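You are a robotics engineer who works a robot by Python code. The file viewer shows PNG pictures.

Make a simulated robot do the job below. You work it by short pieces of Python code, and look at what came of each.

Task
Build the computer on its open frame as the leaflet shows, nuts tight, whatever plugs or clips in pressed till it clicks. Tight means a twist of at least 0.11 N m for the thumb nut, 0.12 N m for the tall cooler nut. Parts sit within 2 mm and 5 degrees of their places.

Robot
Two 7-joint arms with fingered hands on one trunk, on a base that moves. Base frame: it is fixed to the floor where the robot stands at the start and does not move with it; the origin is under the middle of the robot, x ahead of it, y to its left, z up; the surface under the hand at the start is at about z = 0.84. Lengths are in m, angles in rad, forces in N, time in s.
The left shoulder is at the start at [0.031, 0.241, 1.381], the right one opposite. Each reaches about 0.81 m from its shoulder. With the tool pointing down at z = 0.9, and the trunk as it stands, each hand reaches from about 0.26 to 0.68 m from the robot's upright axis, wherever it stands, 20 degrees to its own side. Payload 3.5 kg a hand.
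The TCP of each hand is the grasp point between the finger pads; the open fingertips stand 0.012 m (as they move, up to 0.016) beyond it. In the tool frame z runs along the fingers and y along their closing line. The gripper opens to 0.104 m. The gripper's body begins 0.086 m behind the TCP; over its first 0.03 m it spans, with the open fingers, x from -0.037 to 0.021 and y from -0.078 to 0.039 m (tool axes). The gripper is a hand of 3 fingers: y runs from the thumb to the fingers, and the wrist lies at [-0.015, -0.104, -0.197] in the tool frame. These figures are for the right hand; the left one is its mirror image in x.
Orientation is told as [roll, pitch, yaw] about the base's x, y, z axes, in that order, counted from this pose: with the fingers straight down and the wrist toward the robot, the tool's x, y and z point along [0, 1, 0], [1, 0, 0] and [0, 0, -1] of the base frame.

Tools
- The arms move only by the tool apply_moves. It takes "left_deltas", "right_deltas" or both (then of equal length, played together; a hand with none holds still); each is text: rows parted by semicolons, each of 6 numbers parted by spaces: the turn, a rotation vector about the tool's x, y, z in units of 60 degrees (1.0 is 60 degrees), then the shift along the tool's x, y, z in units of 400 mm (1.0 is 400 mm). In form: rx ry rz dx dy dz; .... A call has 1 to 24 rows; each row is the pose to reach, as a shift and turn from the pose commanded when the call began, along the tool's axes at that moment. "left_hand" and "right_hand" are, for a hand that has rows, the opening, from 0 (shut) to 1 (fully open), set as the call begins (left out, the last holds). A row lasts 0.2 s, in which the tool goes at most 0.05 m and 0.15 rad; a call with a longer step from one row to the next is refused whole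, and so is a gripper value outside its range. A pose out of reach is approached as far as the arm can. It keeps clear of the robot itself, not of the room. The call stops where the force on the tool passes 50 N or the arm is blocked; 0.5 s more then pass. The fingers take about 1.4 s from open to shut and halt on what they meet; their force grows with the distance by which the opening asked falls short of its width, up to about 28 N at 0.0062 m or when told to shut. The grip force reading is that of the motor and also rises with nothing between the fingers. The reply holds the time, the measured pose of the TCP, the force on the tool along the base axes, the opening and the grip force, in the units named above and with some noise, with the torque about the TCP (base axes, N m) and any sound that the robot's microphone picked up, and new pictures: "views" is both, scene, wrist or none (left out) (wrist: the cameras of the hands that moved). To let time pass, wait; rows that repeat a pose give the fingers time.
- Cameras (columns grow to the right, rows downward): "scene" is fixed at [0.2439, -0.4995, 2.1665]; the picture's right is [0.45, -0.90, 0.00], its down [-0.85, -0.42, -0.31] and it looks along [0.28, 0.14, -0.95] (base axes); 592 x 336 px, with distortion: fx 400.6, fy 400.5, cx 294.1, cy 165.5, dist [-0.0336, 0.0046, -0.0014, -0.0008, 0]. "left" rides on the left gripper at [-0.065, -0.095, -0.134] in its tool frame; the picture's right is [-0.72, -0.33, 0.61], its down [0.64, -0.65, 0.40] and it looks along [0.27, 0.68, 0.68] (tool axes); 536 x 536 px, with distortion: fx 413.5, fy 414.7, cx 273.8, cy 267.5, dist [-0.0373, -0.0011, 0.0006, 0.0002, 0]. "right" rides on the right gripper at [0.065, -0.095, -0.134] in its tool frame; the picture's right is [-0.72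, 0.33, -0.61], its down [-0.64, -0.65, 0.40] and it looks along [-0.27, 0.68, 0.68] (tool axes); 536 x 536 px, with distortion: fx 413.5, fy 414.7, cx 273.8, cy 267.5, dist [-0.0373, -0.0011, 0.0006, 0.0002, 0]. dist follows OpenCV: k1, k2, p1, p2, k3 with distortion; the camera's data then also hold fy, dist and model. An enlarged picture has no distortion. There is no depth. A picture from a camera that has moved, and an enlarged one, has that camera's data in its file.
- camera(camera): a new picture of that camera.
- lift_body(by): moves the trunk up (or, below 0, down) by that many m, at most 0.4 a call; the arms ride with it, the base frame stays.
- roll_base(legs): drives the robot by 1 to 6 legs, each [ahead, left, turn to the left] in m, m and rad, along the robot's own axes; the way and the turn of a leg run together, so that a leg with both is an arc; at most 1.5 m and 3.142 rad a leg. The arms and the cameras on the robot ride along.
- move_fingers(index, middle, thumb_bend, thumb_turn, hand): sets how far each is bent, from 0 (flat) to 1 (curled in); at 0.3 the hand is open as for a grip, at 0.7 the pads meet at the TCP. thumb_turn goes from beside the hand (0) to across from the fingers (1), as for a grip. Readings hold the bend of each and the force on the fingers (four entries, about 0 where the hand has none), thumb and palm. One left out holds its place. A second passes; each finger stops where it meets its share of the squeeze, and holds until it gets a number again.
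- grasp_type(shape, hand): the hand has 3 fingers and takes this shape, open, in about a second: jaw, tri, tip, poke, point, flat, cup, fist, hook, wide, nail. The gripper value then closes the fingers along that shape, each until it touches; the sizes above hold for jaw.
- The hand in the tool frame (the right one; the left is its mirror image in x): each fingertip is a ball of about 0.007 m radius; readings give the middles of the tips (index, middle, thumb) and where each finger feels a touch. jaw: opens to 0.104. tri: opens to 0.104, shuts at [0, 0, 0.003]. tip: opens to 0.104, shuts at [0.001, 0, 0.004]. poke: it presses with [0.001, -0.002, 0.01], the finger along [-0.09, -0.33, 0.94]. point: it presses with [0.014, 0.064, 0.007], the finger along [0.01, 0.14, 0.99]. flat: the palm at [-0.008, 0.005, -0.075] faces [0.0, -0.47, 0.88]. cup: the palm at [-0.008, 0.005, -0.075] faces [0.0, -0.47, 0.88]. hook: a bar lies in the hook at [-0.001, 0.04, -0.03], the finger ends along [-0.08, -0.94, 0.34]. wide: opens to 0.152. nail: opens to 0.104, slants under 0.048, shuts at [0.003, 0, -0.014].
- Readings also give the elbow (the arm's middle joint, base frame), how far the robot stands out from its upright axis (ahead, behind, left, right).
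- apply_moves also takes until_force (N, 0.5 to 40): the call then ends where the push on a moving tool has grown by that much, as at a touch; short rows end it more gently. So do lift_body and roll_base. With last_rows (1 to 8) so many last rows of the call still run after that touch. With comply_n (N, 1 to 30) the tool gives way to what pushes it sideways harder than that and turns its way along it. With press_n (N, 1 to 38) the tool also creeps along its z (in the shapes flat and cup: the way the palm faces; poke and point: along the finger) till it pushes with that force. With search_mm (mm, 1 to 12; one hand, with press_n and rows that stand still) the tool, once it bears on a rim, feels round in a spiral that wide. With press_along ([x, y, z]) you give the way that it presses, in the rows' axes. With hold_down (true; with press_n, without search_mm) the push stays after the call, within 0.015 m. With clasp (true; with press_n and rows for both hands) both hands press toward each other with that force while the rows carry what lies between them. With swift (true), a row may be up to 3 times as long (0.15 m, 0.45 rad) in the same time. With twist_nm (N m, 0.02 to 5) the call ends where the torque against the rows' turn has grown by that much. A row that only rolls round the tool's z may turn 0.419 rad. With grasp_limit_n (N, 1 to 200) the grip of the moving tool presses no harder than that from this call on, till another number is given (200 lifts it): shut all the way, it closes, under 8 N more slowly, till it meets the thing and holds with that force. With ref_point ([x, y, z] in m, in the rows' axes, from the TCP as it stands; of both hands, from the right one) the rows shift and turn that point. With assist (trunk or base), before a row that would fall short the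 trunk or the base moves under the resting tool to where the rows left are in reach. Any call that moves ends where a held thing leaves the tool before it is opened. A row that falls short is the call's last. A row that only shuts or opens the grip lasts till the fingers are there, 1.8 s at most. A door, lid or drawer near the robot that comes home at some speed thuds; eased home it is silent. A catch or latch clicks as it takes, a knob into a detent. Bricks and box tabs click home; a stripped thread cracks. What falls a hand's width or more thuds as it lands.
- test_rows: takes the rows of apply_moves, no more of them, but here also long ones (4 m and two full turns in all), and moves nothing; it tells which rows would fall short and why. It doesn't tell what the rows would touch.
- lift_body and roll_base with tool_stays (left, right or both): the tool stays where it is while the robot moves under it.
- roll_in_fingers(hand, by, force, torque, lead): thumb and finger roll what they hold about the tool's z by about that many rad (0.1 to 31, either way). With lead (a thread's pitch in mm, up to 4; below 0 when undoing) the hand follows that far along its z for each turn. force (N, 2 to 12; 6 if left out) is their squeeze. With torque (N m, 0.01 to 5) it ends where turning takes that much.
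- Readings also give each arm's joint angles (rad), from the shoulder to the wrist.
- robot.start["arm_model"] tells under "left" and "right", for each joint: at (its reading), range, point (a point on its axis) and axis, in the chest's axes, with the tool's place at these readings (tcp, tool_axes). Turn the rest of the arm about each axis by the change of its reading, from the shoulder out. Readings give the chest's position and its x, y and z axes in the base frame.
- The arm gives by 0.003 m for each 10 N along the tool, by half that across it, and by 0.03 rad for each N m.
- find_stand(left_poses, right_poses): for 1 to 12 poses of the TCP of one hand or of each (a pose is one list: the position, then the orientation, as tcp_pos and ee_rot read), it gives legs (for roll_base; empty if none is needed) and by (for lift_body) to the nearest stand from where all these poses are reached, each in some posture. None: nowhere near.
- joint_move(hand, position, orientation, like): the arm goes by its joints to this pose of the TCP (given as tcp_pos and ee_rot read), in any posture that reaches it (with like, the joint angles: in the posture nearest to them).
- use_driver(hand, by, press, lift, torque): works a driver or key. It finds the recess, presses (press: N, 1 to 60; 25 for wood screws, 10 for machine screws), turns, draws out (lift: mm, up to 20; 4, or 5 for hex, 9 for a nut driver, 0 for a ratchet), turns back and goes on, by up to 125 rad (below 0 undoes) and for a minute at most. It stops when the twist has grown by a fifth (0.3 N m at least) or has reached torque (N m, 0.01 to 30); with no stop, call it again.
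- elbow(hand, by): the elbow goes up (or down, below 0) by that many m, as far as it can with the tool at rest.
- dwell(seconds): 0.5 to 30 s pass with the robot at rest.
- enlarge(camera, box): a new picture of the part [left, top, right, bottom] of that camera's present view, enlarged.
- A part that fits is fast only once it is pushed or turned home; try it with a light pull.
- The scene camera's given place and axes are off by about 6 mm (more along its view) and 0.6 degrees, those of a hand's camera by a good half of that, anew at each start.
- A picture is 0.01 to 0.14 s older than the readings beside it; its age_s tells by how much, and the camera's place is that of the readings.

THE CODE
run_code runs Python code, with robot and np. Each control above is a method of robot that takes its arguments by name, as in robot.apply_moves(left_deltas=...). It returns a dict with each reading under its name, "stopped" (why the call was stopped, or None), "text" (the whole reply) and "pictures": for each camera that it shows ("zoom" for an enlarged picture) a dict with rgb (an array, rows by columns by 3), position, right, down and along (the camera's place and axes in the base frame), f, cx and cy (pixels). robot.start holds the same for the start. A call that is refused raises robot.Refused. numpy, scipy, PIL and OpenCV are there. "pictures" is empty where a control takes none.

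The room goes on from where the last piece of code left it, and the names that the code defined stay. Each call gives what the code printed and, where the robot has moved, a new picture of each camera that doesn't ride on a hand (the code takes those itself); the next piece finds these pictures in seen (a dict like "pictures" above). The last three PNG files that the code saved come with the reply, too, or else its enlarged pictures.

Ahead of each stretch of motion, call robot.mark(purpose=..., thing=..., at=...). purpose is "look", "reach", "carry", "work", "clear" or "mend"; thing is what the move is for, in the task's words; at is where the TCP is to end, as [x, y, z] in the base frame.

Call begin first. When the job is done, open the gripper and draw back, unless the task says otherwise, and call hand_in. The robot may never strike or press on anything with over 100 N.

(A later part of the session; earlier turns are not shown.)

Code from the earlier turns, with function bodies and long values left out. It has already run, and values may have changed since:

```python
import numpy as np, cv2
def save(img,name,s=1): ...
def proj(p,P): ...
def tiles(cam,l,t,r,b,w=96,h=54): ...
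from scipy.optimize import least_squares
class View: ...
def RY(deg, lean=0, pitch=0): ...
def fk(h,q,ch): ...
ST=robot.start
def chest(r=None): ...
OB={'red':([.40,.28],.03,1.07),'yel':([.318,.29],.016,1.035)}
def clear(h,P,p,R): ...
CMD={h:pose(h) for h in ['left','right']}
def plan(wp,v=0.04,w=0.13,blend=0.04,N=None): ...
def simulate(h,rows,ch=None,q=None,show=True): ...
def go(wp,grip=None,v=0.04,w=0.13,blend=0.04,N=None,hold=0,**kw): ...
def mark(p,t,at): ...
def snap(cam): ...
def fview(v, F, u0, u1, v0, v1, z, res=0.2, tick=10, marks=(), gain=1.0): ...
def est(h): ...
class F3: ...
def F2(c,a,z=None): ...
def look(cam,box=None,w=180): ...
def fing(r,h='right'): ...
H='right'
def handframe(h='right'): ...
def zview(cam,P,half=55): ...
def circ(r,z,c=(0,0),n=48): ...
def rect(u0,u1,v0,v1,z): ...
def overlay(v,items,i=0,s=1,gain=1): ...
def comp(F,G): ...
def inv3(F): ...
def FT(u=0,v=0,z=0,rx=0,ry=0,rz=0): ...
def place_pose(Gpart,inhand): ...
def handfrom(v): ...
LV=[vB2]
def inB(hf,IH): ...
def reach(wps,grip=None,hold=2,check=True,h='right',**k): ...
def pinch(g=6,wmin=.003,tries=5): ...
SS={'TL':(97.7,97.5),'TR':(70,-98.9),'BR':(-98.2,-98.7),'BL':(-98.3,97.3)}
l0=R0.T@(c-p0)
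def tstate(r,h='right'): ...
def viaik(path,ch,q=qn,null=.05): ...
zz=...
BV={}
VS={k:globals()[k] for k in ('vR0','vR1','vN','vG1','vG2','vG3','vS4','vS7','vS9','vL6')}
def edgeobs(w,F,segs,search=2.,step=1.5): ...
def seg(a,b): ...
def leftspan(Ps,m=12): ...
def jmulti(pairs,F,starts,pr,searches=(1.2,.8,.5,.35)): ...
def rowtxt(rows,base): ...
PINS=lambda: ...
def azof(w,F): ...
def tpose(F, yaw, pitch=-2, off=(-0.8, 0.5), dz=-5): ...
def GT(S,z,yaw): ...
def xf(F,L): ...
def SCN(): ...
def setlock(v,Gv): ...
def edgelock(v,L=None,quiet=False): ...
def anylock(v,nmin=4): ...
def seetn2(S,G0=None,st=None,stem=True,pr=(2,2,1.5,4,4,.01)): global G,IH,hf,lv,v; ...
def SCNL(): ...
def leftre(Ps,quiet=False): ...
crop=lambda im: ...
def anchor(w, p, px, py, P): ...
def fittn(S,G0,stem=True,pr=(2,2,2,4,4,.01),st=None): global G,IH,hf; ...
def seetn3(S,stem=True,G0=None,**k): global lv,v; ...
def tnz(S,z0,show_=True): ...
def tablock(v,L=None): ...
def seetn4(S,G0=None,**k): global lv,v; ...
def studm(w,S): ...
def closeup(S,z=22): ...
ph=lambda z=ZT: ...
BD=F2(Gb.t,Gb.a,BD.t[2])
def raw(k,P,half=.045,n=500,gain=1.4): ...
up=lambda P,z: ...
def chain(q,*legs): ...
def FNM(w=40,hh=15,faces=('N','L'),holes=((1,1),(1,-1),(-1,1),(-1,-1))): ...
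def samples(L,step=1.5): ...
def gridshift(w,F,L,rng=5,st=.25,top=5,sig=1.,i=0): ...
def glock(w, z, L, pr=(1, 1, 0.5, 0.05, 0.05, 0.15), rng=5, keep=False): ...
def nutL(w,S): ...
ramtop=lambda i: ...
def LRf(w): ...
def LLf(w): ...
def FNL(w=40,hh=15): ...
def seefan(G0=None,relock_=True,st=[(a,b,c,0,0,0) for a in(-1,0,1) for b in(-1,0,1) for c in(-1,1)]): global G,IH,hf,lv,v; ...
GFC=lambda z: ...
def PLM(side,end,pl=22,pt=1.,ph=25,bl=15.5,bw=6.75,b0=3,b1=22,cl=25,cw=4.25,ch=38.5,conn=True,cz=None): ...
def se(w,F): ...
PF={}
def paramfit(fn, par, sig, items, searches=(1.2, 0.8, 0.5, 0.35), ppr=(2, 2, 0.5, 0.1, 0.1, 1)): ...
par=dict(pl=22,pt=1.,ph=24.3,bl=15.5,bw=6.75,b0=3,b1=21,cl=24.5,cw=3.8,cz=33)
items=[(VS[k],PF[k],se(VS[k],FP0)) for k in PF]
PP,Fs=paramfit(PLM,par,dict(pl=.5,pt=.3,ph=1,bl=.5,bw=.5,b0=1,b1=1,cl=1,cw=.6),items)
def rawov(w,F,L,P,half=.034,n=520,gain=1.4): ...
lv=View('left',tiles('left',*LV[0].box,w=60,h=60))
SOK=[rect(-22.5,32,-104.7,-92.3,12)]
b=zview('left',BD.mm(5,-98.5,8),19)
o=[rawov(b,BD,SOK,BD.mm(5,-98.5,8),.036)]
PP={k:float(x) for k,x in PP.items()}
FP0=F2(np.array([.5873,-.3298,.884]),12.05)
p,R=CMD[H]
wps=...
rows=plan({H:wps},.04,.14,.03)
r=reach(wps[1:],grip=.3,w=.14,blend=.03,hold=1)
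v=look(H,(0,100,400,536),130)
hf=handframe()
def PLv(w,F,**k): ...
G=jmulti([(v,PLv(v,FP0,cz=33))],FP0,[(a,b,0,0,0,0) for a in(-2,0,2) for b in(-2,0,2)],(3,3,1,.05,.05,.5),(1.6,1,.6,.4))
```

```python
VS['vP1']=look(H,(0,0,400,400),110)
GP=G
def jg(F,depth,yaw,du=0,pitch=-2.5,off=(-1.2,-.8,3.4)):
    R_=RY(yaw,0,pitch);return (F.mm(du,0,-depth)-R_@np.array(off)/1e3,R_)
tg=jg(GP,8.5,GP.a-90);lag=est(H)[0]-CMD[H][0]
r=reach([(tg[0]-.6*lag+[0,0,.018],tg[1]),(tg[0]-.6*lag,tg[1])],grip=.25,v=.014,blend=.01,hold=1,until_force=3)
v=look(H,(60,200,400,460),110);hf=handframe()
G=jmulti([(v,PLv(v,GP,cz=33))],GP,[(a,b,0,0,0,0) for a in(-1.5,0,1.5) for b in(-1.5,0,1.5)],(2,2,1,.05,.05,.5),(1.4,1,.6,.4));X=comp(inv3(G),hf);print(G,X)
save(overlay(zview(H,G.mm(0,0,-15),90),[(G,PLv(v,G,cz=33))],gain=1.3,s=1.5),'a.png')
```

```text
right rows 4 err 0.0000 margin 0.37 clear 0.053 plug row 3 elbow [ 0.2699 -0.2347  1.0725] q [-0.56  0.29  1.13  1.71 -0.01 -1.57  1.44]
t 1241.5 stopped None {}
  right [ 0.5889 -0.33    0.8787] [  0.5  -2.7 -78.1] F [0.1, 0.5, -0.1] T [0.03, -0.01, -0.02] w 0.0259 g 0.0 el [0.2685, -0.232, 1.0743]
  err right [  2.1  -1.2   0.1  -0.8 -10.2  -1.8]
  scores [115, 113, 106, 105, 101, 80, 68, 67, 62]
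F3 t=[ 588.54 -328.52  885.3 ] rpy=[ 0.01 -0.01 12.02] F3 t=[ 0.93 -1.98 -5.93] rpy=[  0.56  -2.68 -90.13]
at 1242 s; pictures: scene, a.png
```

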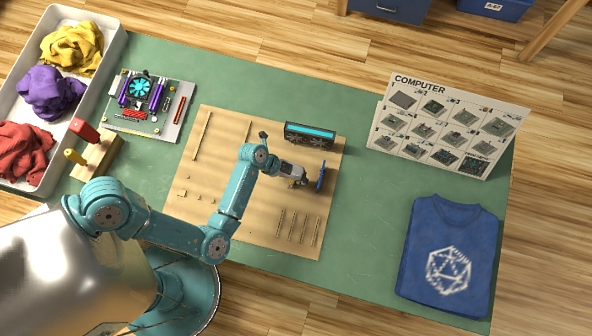

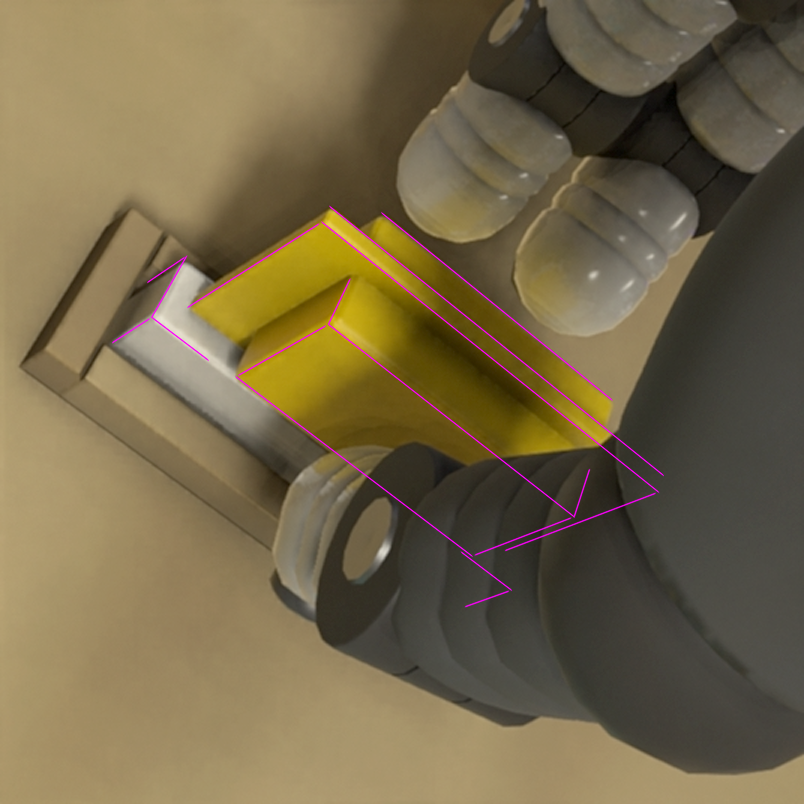

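```python
r,ok=pinch(18);tstate(r)
mark('carry','power plug',BD.mm(5,-98.5,33))
p,R=CMD[H];r=go({H:[(p+[0,0,.012],R),(p+[0,.003,.028],R)]},v=.016,blend=.01,quiet=True);tstate(r)
v=look(H,(60,200,400,460),110);hf=handframe()
G=jmulti([(v,PLv(v,GP))],comp(hf,inv3(X)),[(a,b,0,c,0,0) for a in(-1,1) for b in(-1.5,0,1.5) for c in(-2,0,2)],(2,2,1,3,2,1),(1.4,1,.6,.4));IH=comp(inv3(hf),G);print(G,IH)
save(overlay(zview(H,G.mm(0,0,-15),90),[(G,PLv(v,G))],gain=1.3,s=1.5),'a.png')
OB.pop('plug',None)
GPB=lambda z,du=0,dv=0,rx=0,ry=0:comp(BD,FT(4.8+du,-98.4+dv,z,rx,ry))
p,R=CMD[H]
wps=[(p+[.01,.05,.035],R),place_pose(GPB(100,20,-110),IH),place_pose(GPB(84),IH),place_pose(GPB(58),IH)]
rows=plan({H:wps},.04,.13,.03);simulate(H,rows[H]);print(robot.test_rows(right_deltas=rowtxt(rows[H][:24],CMD[H]))['text'][:300])
```

```text
t 1243.2 stopped None {}
  right [ 0.5887 -0.33    0.8784] [  0.5  -2.7 -78.1] F [0.6, 0.6, -0.2] T [0.02, -0.02, -0.02] w 0.0096 g 17.8 el [0.2684, -0.2371, 1.07]
    [0.68, 0.67, 0.66, 1.0] [[0.0057, 0.0101, 0.0039], [-0.0105, 0.0109, 0.0047], [-0.0005, -0.0126, 0.0035]] [10.7, 5.1, 0.1, 0.0, 16.1, 0.0] [[0.0056, 0.0063, 0.0034], [-0.0112, 0.0056, 0.0026], [0.0001, -0.0076, 0.0031]]
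  t 1243.2 None yaw -78.1 T [0.02, -0.02, -0.02] F [0.6, 0.6, -0.2] w 0.0096 [10.7, 5.1, 0.1, 0.0, 16.1, 0.0] [[5.6, 6.3, 3.4], [-11.2, 5.6, 2.6], [0.1, -7.6, 3.1]] {}
  t 1244.2 None yaw -78.1 T [0.0, 0.0, 0.0] F [-0.8, -0.2, 0.1] w 0.0096 [10.8, 5.2, 0.0, 0.0, 16.0, 0.1] [[5.5, 6.4, 3.1], [-11.0, 6.2, 3.0], [-0.4, -7.7, 3.0]] {}
  scores [129, 113, 112, 111, 111, 111, 110, 109, 91, 88, 87, 87, 86, 86, 85, 83, 83, 82]
F3 t=[ 585.6  -326.53  913.14] rpy=[ 2.2   1.4  11.65] F3 t=[-0.8  -1.92  5.65] rpy=[ 4.82  1.94 89.84]
right rows 16 err 0.0000 margin 0.00 clear 0.042 red row 15 elbow [0.3738 0.1232 1.0947] q [ 0.75  0.07  0.42  1.04 -0.93 -1.93  1.84]
every row is in reach
right fingertips at the last pose, as now bent (base frame): [[0.646, 0.18, 0.912], [0.63, 0.176, 0.912], [0.635, 0.202, 0.911]]
at 1244 s; pictures: scene, a.png
```

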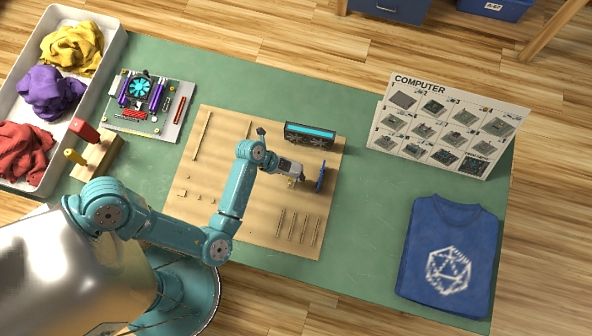

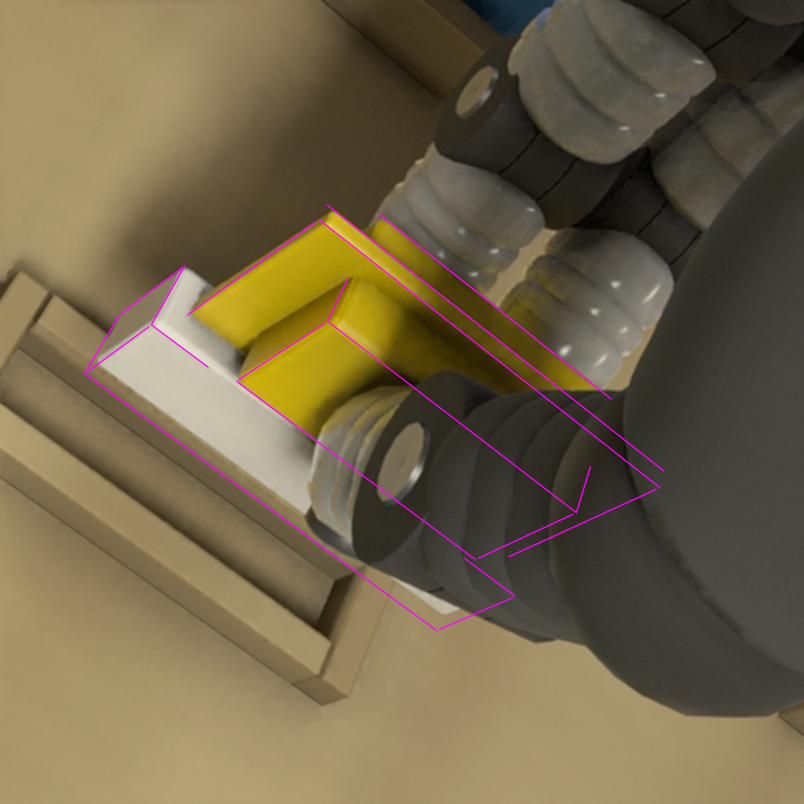

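```python
def PLh(w,F,**k):
    # edges not hidden by the thumb (right camera)
    out=[]
    for Q in PLv(w,F,**k):
        Q=Q.copy()
        if Q[:,0].max()<0: continue
        if Q[:,0].min()<0 and Q[:,1].max()>0: Q[:,0]=np.maximum(Q[:,0],2 if Q[:,2].min()<-10 else -6)
        out.append(Q)
    return out
PP['ch']=36
G=jmulti([(v,PLh(v,GP))],comp(hf,inv3(X)),[(a,b,0,c,e,0) for a in(-1,1) for b in(-1,1) for c in(-2,0,2) for e in(-2,0,2)],(2,2,1,3,2,1),(1.4,1,.6,.4));IH=comp(inv3(hf),G);print(G,IH)
P2,Fs=paramfit(lambda **k:PLh(v,GP,**k),dict(ch=36.),dict(ch=1.5),[(v,G,())],ppr=(1,1,.5,1,1,.5));print(P2,Fs)
PP['ch']=float(P2['ch']);G=Fs[0];IH=comp(inv3(hf),G);print(IH)
save(overlay(zview(H,G.mm(0,0,-15),90),[(G,PLh(v,G))],gain=1.3,s=1.5),'a.png')
wps=[(p+[.01,.05,.035],R),place_pose(GPB(100,20,-110),IH),place_pose(GPB(84),IH),place_pose(GPB(56),IH)]
rows=plan({H:wps},.04,.13,.03);simulate(H,rows[H])
print(viaik([(p,R)]+wps+[place_pose(GPB(36),IH)],chest(),np.array(ST['right_joint angles'])))
```

```text
scores [114, 114, 114, 114, 114, 113, 113, 113, 113, 113, 112, 112, 111, 110, 110, 110, 94, 90, 90, 90, 90, 90, 90, 89, 89, 86, 86, 84, 80, 78, 77, 77, 77, 76, 72, 70]
F3 t=[ 585.18 -326.23  913.54] rpy=[ 1.32 -0.18 12.84] F3 t=[-1.16 -2.26  6.07] rpy=[ 3.96  0.31 90.96]
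{'ch': np.float64(35.85694922633388)} [F3 t=[ 585.17 -326.34  913.42] rpy=[ 1.53 -0.17 12.87]]
F3 t=[-1.06 -2.3   5.94] rpy=[ 4.17  0.32 90.99]
right rows 16 err 0.0000 margin 0.00 clear 0.045 red row 15 elbow [0.3778 0.1279 1.101 ] q [ 0.78  0.07  0.46  0.99 -0.95 -1.93  1.84]
(np.float64(0.0), 0.0, 0.31, 0.024, 'red', array([ 0.92, -0.09,  0.94,  0.92, -1.41, -1.66,  1.8 ]), array([0.36, 0.17, 1.13]))
at 1244 s; pictures: a.png
```

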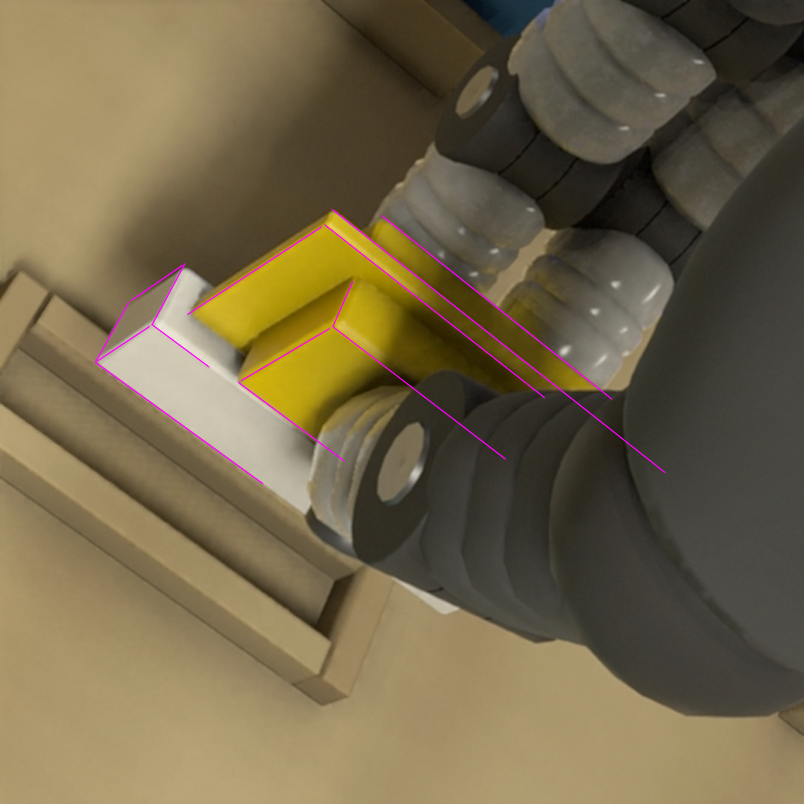

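```python
r=reach(wps,v=.04,blend=.03,hold=1,until_force=None) if False else reach(wps,v=.04,blend=.03,hold=1);tstate(r)
def armclear():
    x,Rr,P,A=fk(H,np.array(ST['right_joint angles']),chest());c=clear(H,P,x,Rr);print('  arm clear',round(c[0],3),c[1],np.round(ST['right_joint angles'],2))
armclear()
v=look(H,(0,100,400,536),130);hf=handframe();G=comp(hf,IH);print(inB(hf,IH))
lv=View('left',snap('left'))
a=zview(H,BD.mm(5,-98,25),150);b=zview('left',BD.mm(10,-50,30),60)
it=[(G,PLv(v,G)),(BD,SCN()+SOK)]
save(np.hstack([overlay(a,it,gain=1.4,s=1.5),overlay(b,it,gain=1.4,s=1.5)]),'a.png')
```

```text
right rows 16 err 0.0000 margin 0.00 clear 0.045 red row 15 elbow [0.3778 0.1279 1.101 ] q [ 0.78  0.07  0.46  0.99 -0.95 -1.93  1.84]
t 1247.8 stopped None {}
  right [0.6365 0.1888 0.9129] [  0.9  -4.3 -77.8] F [0.0, 0.4, 0.8] T [0.01, 0.01, -0.03] w 0.0096 g 17.9 el [0.3722, 0.13, 1.0995]
  err right [-1.3 -1.8 -0.7 -0.5 -9.9  1.1]
  t 1247.8 None yaw -77.8 T [0.01, 0.01, -0.03] F [0.0, 0.4, 0.8] w 0.0096 [10.7, 5.3, 0.0, 0.0, 15.8, 0.0] [[6.5, 6.3, 2.8], [-10.8, 7.4, 3.2], [0.6, -8.6, 3.0]] {}
  arm clear 0.043 red [ 0.78  0.05  0.49  1.01 -0.98 -1.91  1.83]
F3 t=[  3.09 -99.89  55.26] rpy=[-0.16 -0.55  0.06]
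at 1248 s; pictures: scene, a.png
```

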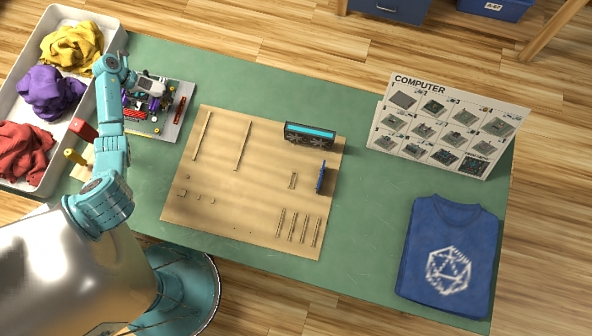

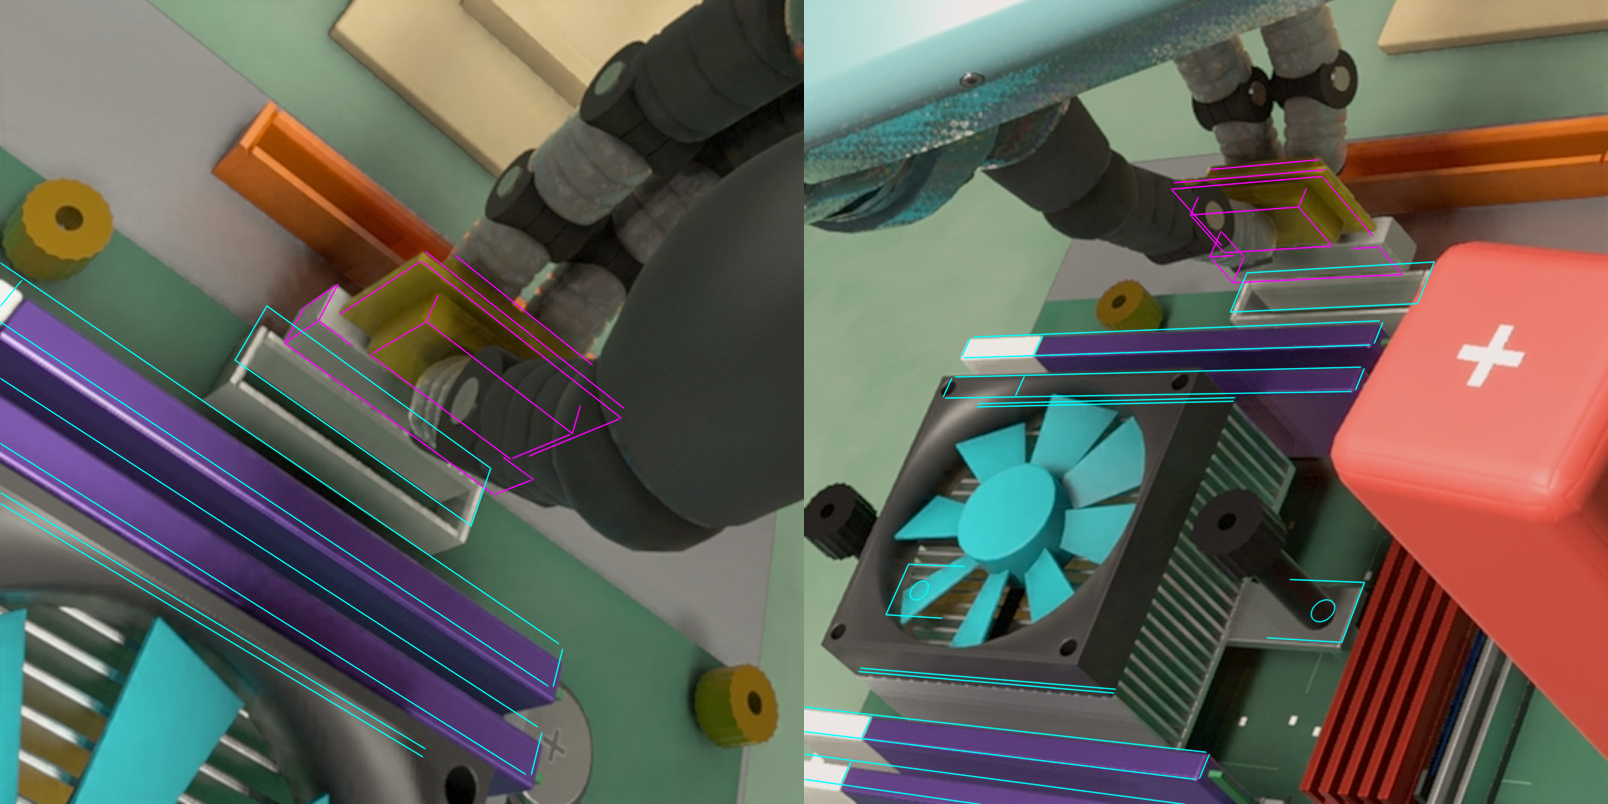

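```python
print(SS)
def tnutL(w,S): return [circ(2.25,12.2,S,24),circ(7.1,12.2,S,36)]
rS=[s for s in SS if s[1]<0]
def LRp(w): return ramtop(2)+ramtop(3)+[x for s in rS for x in tnutL(w,s)]
v=look(H,(0,100,400,536),110);glock(v,zview(H,BD.mm(5,-88,20),175),LRp(v),pr=(1.5,1.5,1.5,.1,.1,.3),rng=6)
def LLp(w): return LLf(w)+ramtop(3)+tnutL(w,max(rS))
lv=leftspan([BD.mm(u,x,z) for u in(-45,100) for x in(-110,66) for z in(5,60)],4);l0=View('left',snap('left'));lv.pos0,lv.R0=l0.pos0,l0.R0
glock(lv,zview('left',BD.mm(20,-15,35),62),LLp(lv))
def zz(w,P,h): z=zview(w.cam,P,h);z.pos0,z.R0,z.d=w.pos0,w.R0,w.d;return z
a=zz(v,BD.mm(5,-98,12),68);b=zz(lv,BD.mm(5,-98,18),21)
it=[(BD,SOK+LRp(v))]
save(np.hstack([overlay(a,it,gain=1.6,s=1.5),overlay(b,it,gain=1.6,s=1.5)]),'a.png')
```

```text
{'TL': (97.7, 97.5), 'TR': (70, -98.9), 'BR': (-98.35, -98.8), 'BL': (-98.5, 97.35)}
Traceback (most recent call last):
  File "code455", line 3, in <module>
    rS=[s for s in SS if s[1]<0]
                         ^^^^^^
TypeError: '<' not supported between instances of 'str' and 'int'
at 1248 s; pictures: none, as the robot has not moved
```

```python
rS=[SS['TR'],SS['BR']]
def LRp(w): return ramtop(2)+ramtop(3)+[x for s in rS for x in tnutL(w,s)]
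v=look(H,(0,100,400,536),110);glock(v,zview(H,BD.mm(5,-88,20),175),LRp(v),pr=(1.5,1.5,1.5,.1,.1,.3),rng=6)
def LLp(w): return LLf(w)+ramtop(3)+tnutL(w,SS['TR'])
def leftL(fn,P=None,h=62):
    w=leftspan([BD.mm(u,x,z) for u in(-45,100) for x in(-110,66) for z in(5,60)],4);l0=View('left',snap('left'));w.pos0,w.R0=l0.pos0,l0.R0
    return glock(w,zview('left',BD.mm(20,-15,35) if P is None else P,h),fn(w))
lv=leftL(LLp)
def zz(w,P,h): z=zview(w.cam,P,h);z.pos0,z.R0,z.d=w.pos0,w.R0,w.d;return z
a=zz(v,BD.mm(5,-98,12),68);b=zz(lv,BD.mm(5,-98,18),21)
it=[(BD,SOK+LRp(v))]
save(np.hstack([overlay(a,it,gain=1.6,s=1.5),overlay(b,it,gain=1.6,s=1.5)]),'a.png')
```

```text
glock right [(-1.5, 2.0, 48.8), (-6.0, 1.75, 39.2), (3.0, 1.75, 37.6)] F3 t=[-1.58  1.69 -0.65] rpy=[ 0.19  0.21 -0.21]
 glock left [(0.0, 1.25, 85.2), (-3.25, 1.5, 61.8), (-5.0, 1.25, 60.4)] F3 t=[-0.36  1.3   0.27] rpy=[-0.11 -0.01 -0.19]
at 1248 s; pictures: a.png
```

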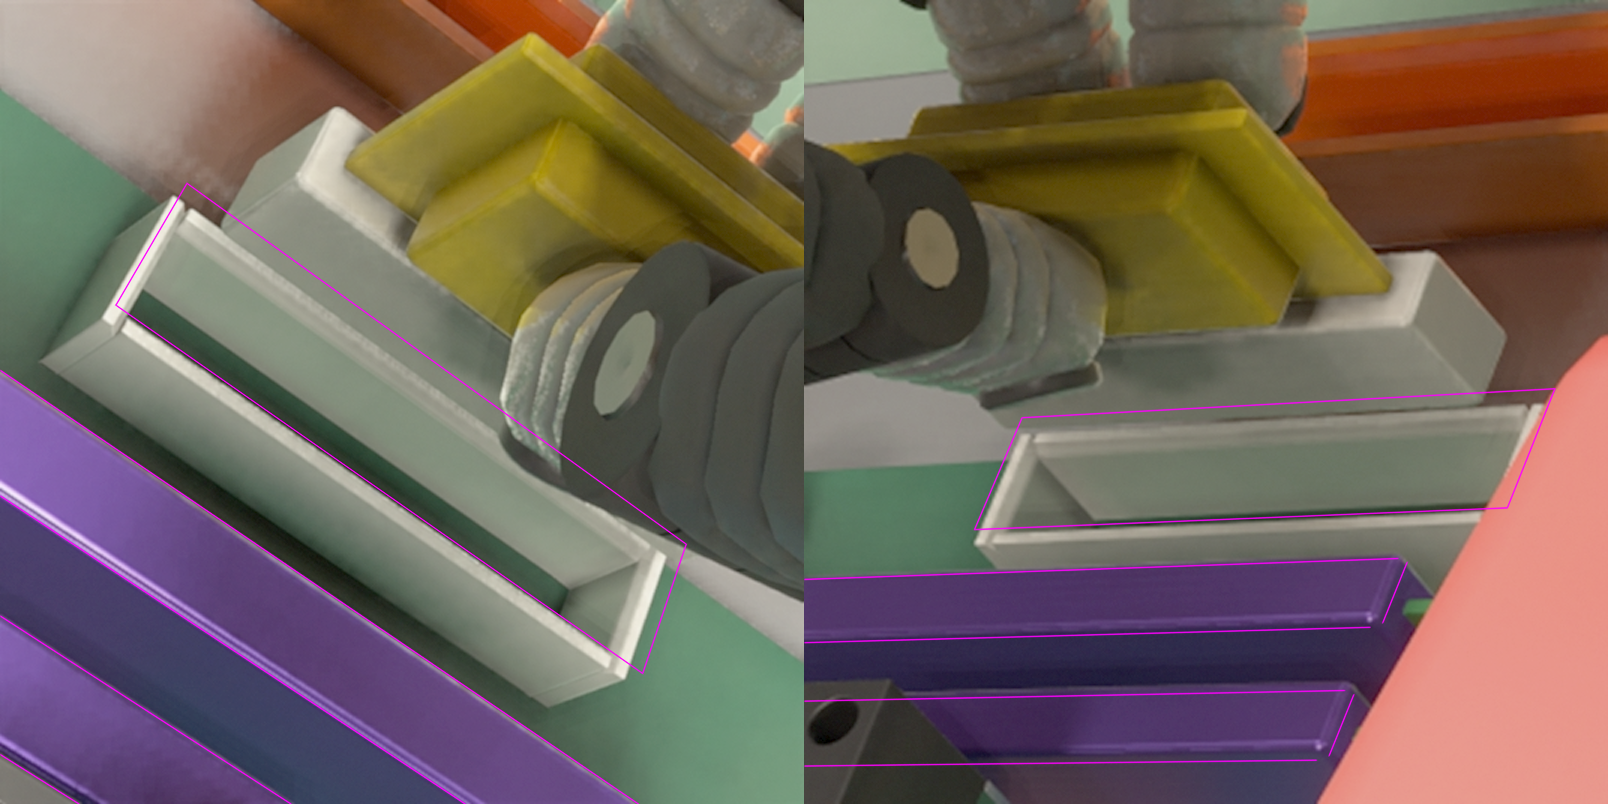

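```python
def SKm(cam,hl=26.5,hw=5.9,h=11.,ti=.7):
    L=[seg((-hl+1.5,s*hw,h),(hl-1.5,s*hw,h)) for s in(-1,1)]+[seg((hl,-hw+.5,h),(hl,hw-.5,h)),seg((-hl+1.5,hw-ti,h),(hl-1.5,hw-ti,h))]
    if cam=='right': L+=[seg((-hl,-hw+.5,h),(-hl,hw-.5,h)),seg((-hl,hw,0),(hl,hw,0)),seg((hl,hw,0),(hl,hw,h-.5)),seg((-hl,hw,0),(-hl,hw,h-.5)),seg((hl,hw,0),(hl,-hw,0)),seg((hl,-hw,0),(hl,-hw,h-.5)),seg((hl-ti,-hw+1,h),(hl-ti,hw-1,h))]
    else: L+=[seg((hl,hw,h-4),(hl,hw,h-.5))]
    return L
def fit2(fn,par,sig,F,views,pr,searches=(1.4,.9,.6,.4)):
    # one pose shared by the views, plus shape parameters
    names=list(sig);n=len(names);x=np.zeros(n+6);prr=np.r_[[sig[k] for k in names],pr]
    P_=lambda x:{**par,**{k:par[k]+x[i] for i,k in enumerate(names)}};F_=lambda x:comp(F,FT(*x[n:]))
    for sr in searches:
        OBS=[]
        for j,w in enumerate(views):
            for li,Q in enumerate(fn(w,**P_(x))):
                for si in range(len(Q)-1):
                    A_,B_=Q[si],Q[si+1]
                    for o in edgeobs(w,F_(x),[Q[si:si+2]],sr,1.2): OBS.append((j,li,si,float((o[0]-A_)@(B_-A_)/((B_-A_)@(B_-A_))),o))
        def res(x):
            Ls=[fn(w,**P_(x)) for w in views];G_=F_(x);e=[]
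            for j,li,si,s,o in OBS:
                Q=Ls[j][li];X=Q[si]+(Q[si+1]-Q[si])*s;r_=((proj(o[1],G_.mm(*X))-o[2])@o[3])/o[4]/(sr*.15);e.append(o[5]*r_/(1+r_**2)**.4*.5)
            return np.r_[e,x/prr]
        x=least_squares(res,x,x_scale=np.minimum(prr,1),max_nfev=12).x
    return {k:round(float(y),2) for k,y in P_(x).items()},F_(x)
SP,FS=fit2(lambda w,**k:SKm(w.cam,**k),dict(hl=26.5,hw=5.9,h=11.3,ti=.7),dict(hl=1,hw=.5,h=1,ti=.3),comp(BD,FT(5,-97.9,0)),[v,lv],(1,1,.5,.05,.05,.3));print(SP,comp(inv3(BD),FS))
def PLl(**k):
    q={**PP,**k};pl,pt,ph,bl,bw,b0,b1,cl,cw,ch=[q[n] for n in 'pl pt ph bl bw b0 b1 cl cw ch'.split()]
    return [seg((-pl,pt,0),(12,pt,0)),seg((-pl,-pt,0),(12,-pt,0)),seg((-pl,-pt,-1),(-pl,-pt,-ph+1)),seg((-bl,-bw,-b0),(bl,-bw,-b0)),seg((-bl,bw,-b0),(-3,bw,-b0)),seg((-bl,bw,-b1),(0,bw,-b1)),seg((-bl,bw,-b0-1),(-bl,bw,-b1+1)),
            seg((-cl,-cw,-ph),(-cl,cw,-ph)),seg((-cl,cw,-ph),(-17,cw,-ph)),seg((-cl,-cw,-ph),(-cl,-cw,-ch)),seg((-cl,cw,-ph),(-cl,cw,-ch)),seg((-cl,-cw,-ch),(-cl,cw,-ch)),seg((-cl,-cw,-ph),(-19,-cw,-ph))]
def fitplug(G0=None,st=[(a,b,c,e,0,0) for a in(-1,1) for b in(-1,1) for c in(-1,1) for e in(-1.5,1.5)],k={}):
    global hf,G,IH
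    hf=handfrom(v);G0=G0 or comp(hf,IH)
    G=jmulti([(v,PLh(v,G0,**k)),(lv,PLl())],G0,st,(2,2,2,2,2,1.5),(1.3,.9,.55,.35));IH=comp(inv3(hf),G);X=comp(inv3(FS),G)
    print(' in socket',X,'foot ends',[np.round(X.mm(e*24.4,0,-PP['ch'])*1e3-[e*24.4,0,0],2).tolist() for e in(-1,1)],'\n IH',IH)
    a=zz(v,FS.mm(0,0,16),68);b=zz(lv,FS.mm(0,0,20),21)
    save(np.hstack([overlay(a,[(G,PLh(v,G,**k)),(FS,SKm('right',**SP))],gain=1.6,s=1.5),overlay(b,[(G,PLl()),(FS,SKm('left',**SP))],gain=1.6,s=1.5)]),'a.png')
fitplug()
```

```text
{'hl': 26.54, 'hw': 5.44, 'h': 13.41, 'ti': 0.03} F3 t=[  5.34 -97.63  -1.67] rpy=[0.01 0.01 0.15]
  scores [242, 226, 225, 224, 213, 213, 212, 207, 197, 195, 189, 185, 166, 148, 145, 141]
 in socket F3 t=[-0.8  -5.58 55.29] rpy=[ 0.04 -0.69  0.23] foot ends [[-0.37, -5.65, 19.14], [-0.37, -5.46, 19.73]] 
 IH F3 t=[ 0.33 -2.09  3.28] rpy=[ 4.58  0.4  91.16]
at 1248 s; pictures: a.png
```

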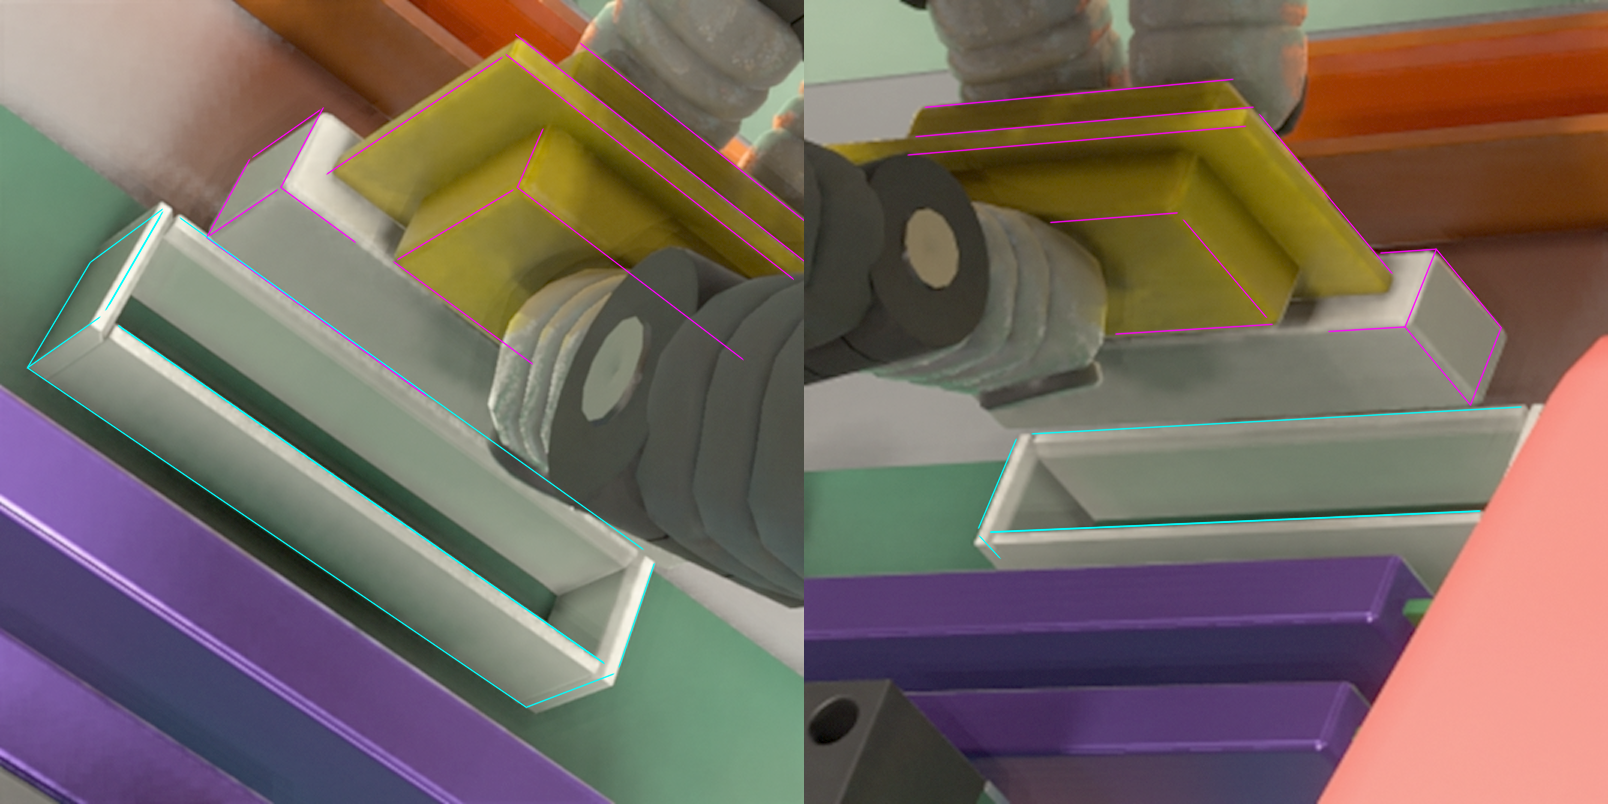

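```python
va=View(H,tiles(H,*(lambda uv:(*(uv.min(0)-8),*(uv.max(0)+8)))(proj(v.fixed()[0],np.array([BD.mm(u,w,z) for u in(-24,34) for w in(-106,-90) for z in(0,12)]))),w=60,h=60));va.pos0,va.R0,va.d=v.pos0,v.R0,v.d
b=zz(lv,BD.mm(5,-98,12),18)
def rim(w,z): return np.ascontiguousarray(np.rot90(fview(w,BD,-25,35,-108,-88,z,.04,2,gain=1.5),-1))
save(np.vstack([rim(va,11.7),rim(b,11.7)]),'a.png')
```

```text
at 1248 s; pictures: a.png
```

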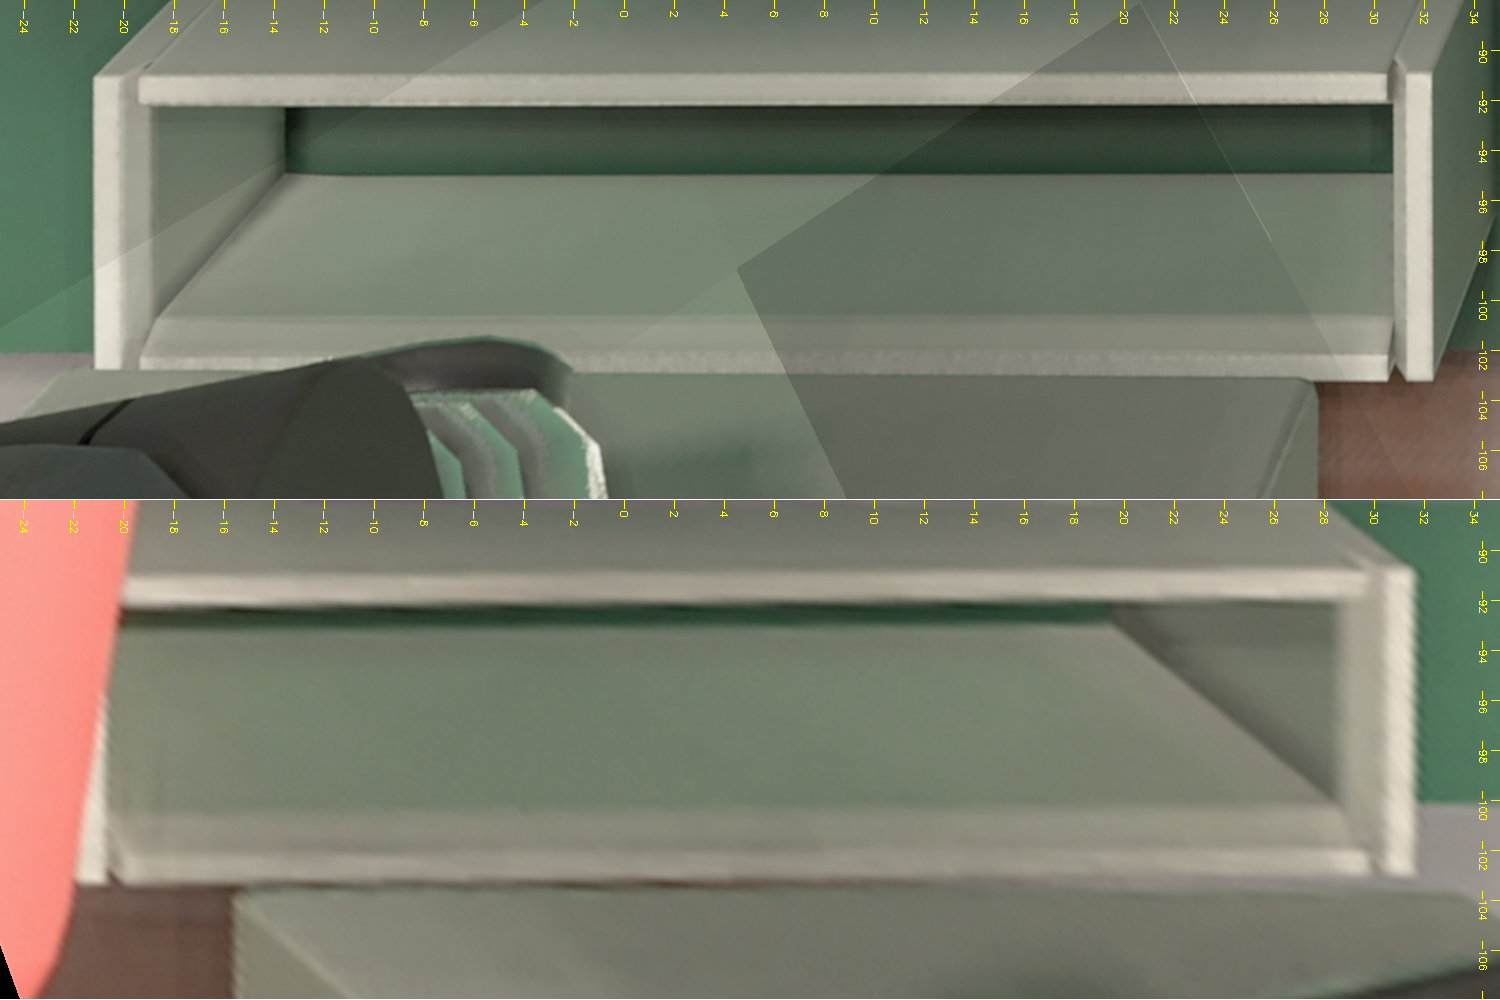

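```python
SP=dict(hl=26.75,hw=6.15,h=11.,ti=1.15)
_,FS=fit2(lambda w,**k:SKm(w.cam,**k),SP,dict(h=.3),comp(BD,FT(5.4,-97.3,0,rz=.15)),[v,lv],(.7,.7,.7,.05,.05,.3),searches=(.6,.45,.35));print(_,comp(inv3(BD),FS))
fitplug()
```

```text
{'hl': 26.75, 'hw': 6.15, 'h': 11.16, 'ti': 1.15} F3 t=[  5.31 -97.38   0.13] rpy=[-0.    0.01  0.18]
  scores [241, 227, 226, 226, 226, 225, 225, 207, 173, 164, 156, 150, 145, 144, 143, 137]
 in socket F3 t=[-0.77 -5.82 53.51] rpy=[ 0.04 -0.68  0.19] foot ends [[-0.35, -5.88, 17.37], [-0.35, -5.72, 17.95]] 
 IH F3 t=[ 0.31 -2.08  3.31] rpy=[ 4.56  0.42 91.15]
at 1248 s; pictures: a.png
```

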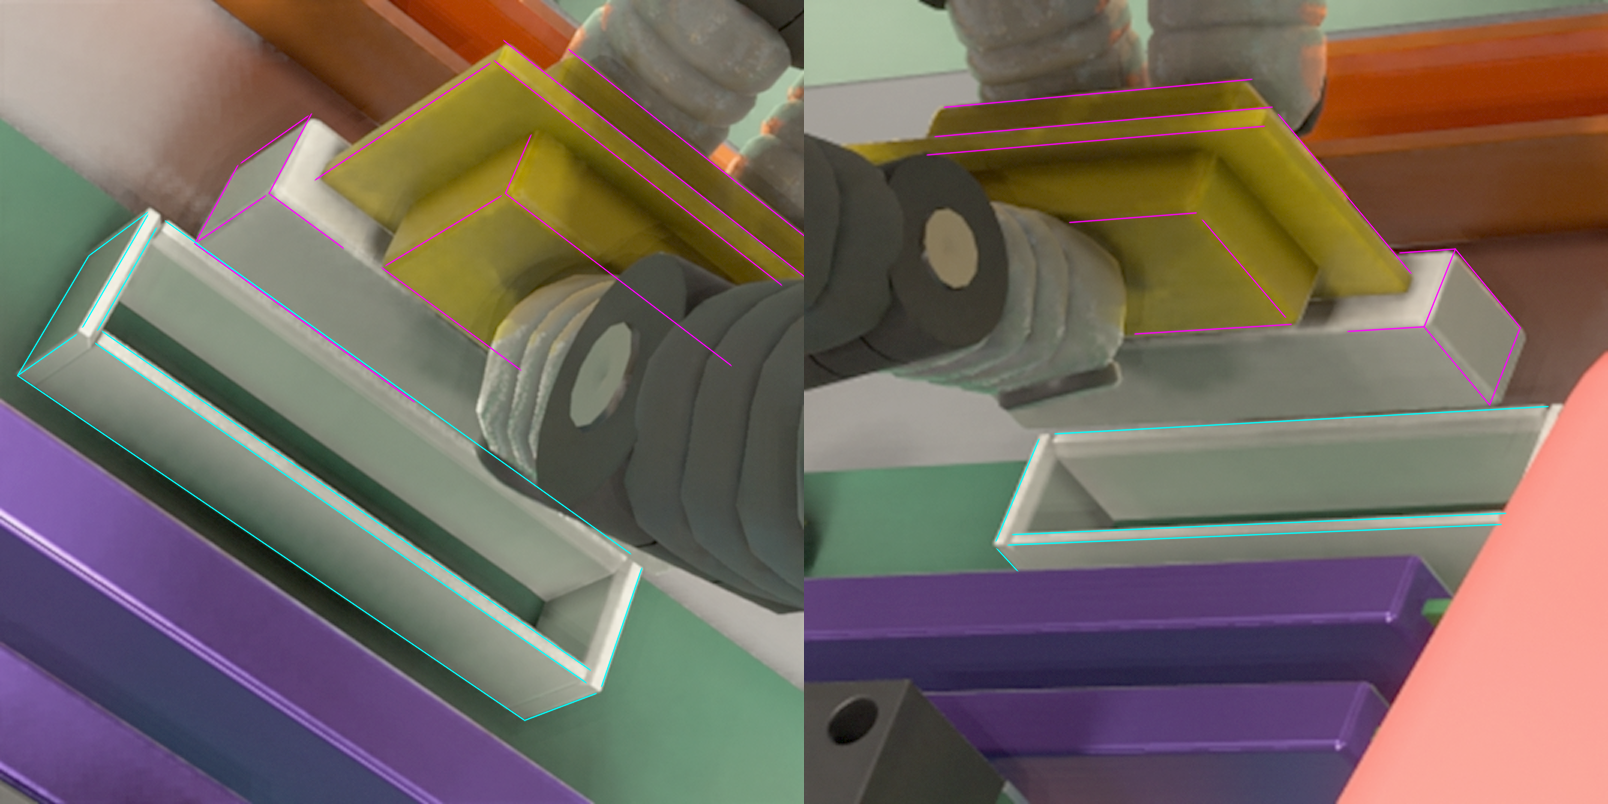

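```python
def PLl2(**k):
    q={**PP,**k};pl,pt,ph,bl,bw,b0,b1,cl,cw,ch=[q[n] for n in 'pl pt ph bl bw b0 b1 cl cw ch'.split()]
    return PLl(**k)+[seg((cl,cw,-ch+4),(cl,cw,-ch)),seg((bl,-bw,-b0),(bl,-3.5,-b0)),seg((-bl,-bw,-b0),(-bl,-2.5,-b0)),seg((-cl,cw,-ch),(cl,cw,-ch))]
lz=zz(lv,G.mm(0,0,-18),19);v3=look(H,(150,220,340,420),70);v3.pos0,v3.R0,v3.d=v.pos0,v.R0,v.d
Q,G2=fit2(lambda w,**k:PLh(w,G,**k) if w.cam=='right' else PLl2(**k),dict(PP),dict(pl=.4,pt=.15,ph=.5,bl=.4,bw=.3,b0=.4,b1=.5,cl=.4,cw=.2,ch=.5),G,[v3,lz],(2,2,2,1.5,1.5,1),searches=(.9,.6,.45,.35));print(Q)
X=comp(inv3(FS),G2);print(X,[np.round(X.mm(e*24.4,0,-Q['ch'])*1e3-[e*24.4,0,0],2).tolist() for e in(-1,1)],comp(inv3(hf),G2))
a=zz(v,G2.mm(10,0,-22),52)
save(np.hstack([overlay(a,[(G2,PLh(v,G,**Q))],gain=1.7,s=1.5),overlay(lz,[(G2,PLl2(**Q))],gain=1.7,s=1.5)]),'a.png')
```

```text
{'pl': 21.93, 'pt': 1.05, 'ph': 24.83, 'bl': 15.32, 'bw': 6.88, 'b0': 3.24, 'b1': 19.63, 'cl': 24.07, 'cw': 3.99, 'ch': 36.36}
F3 t=[-0.52 -6.12 53.09] rpy=[-0.27 -0.01 -0.39] [[-0.51, -6.13, 16.72], [-0.51, -6.46, 16.73]] F3 t=[ 0.57 -1.83  2.85] rpy=[ 4.24  1.13 90.63]
at 1248 s; pictures: a.png
```

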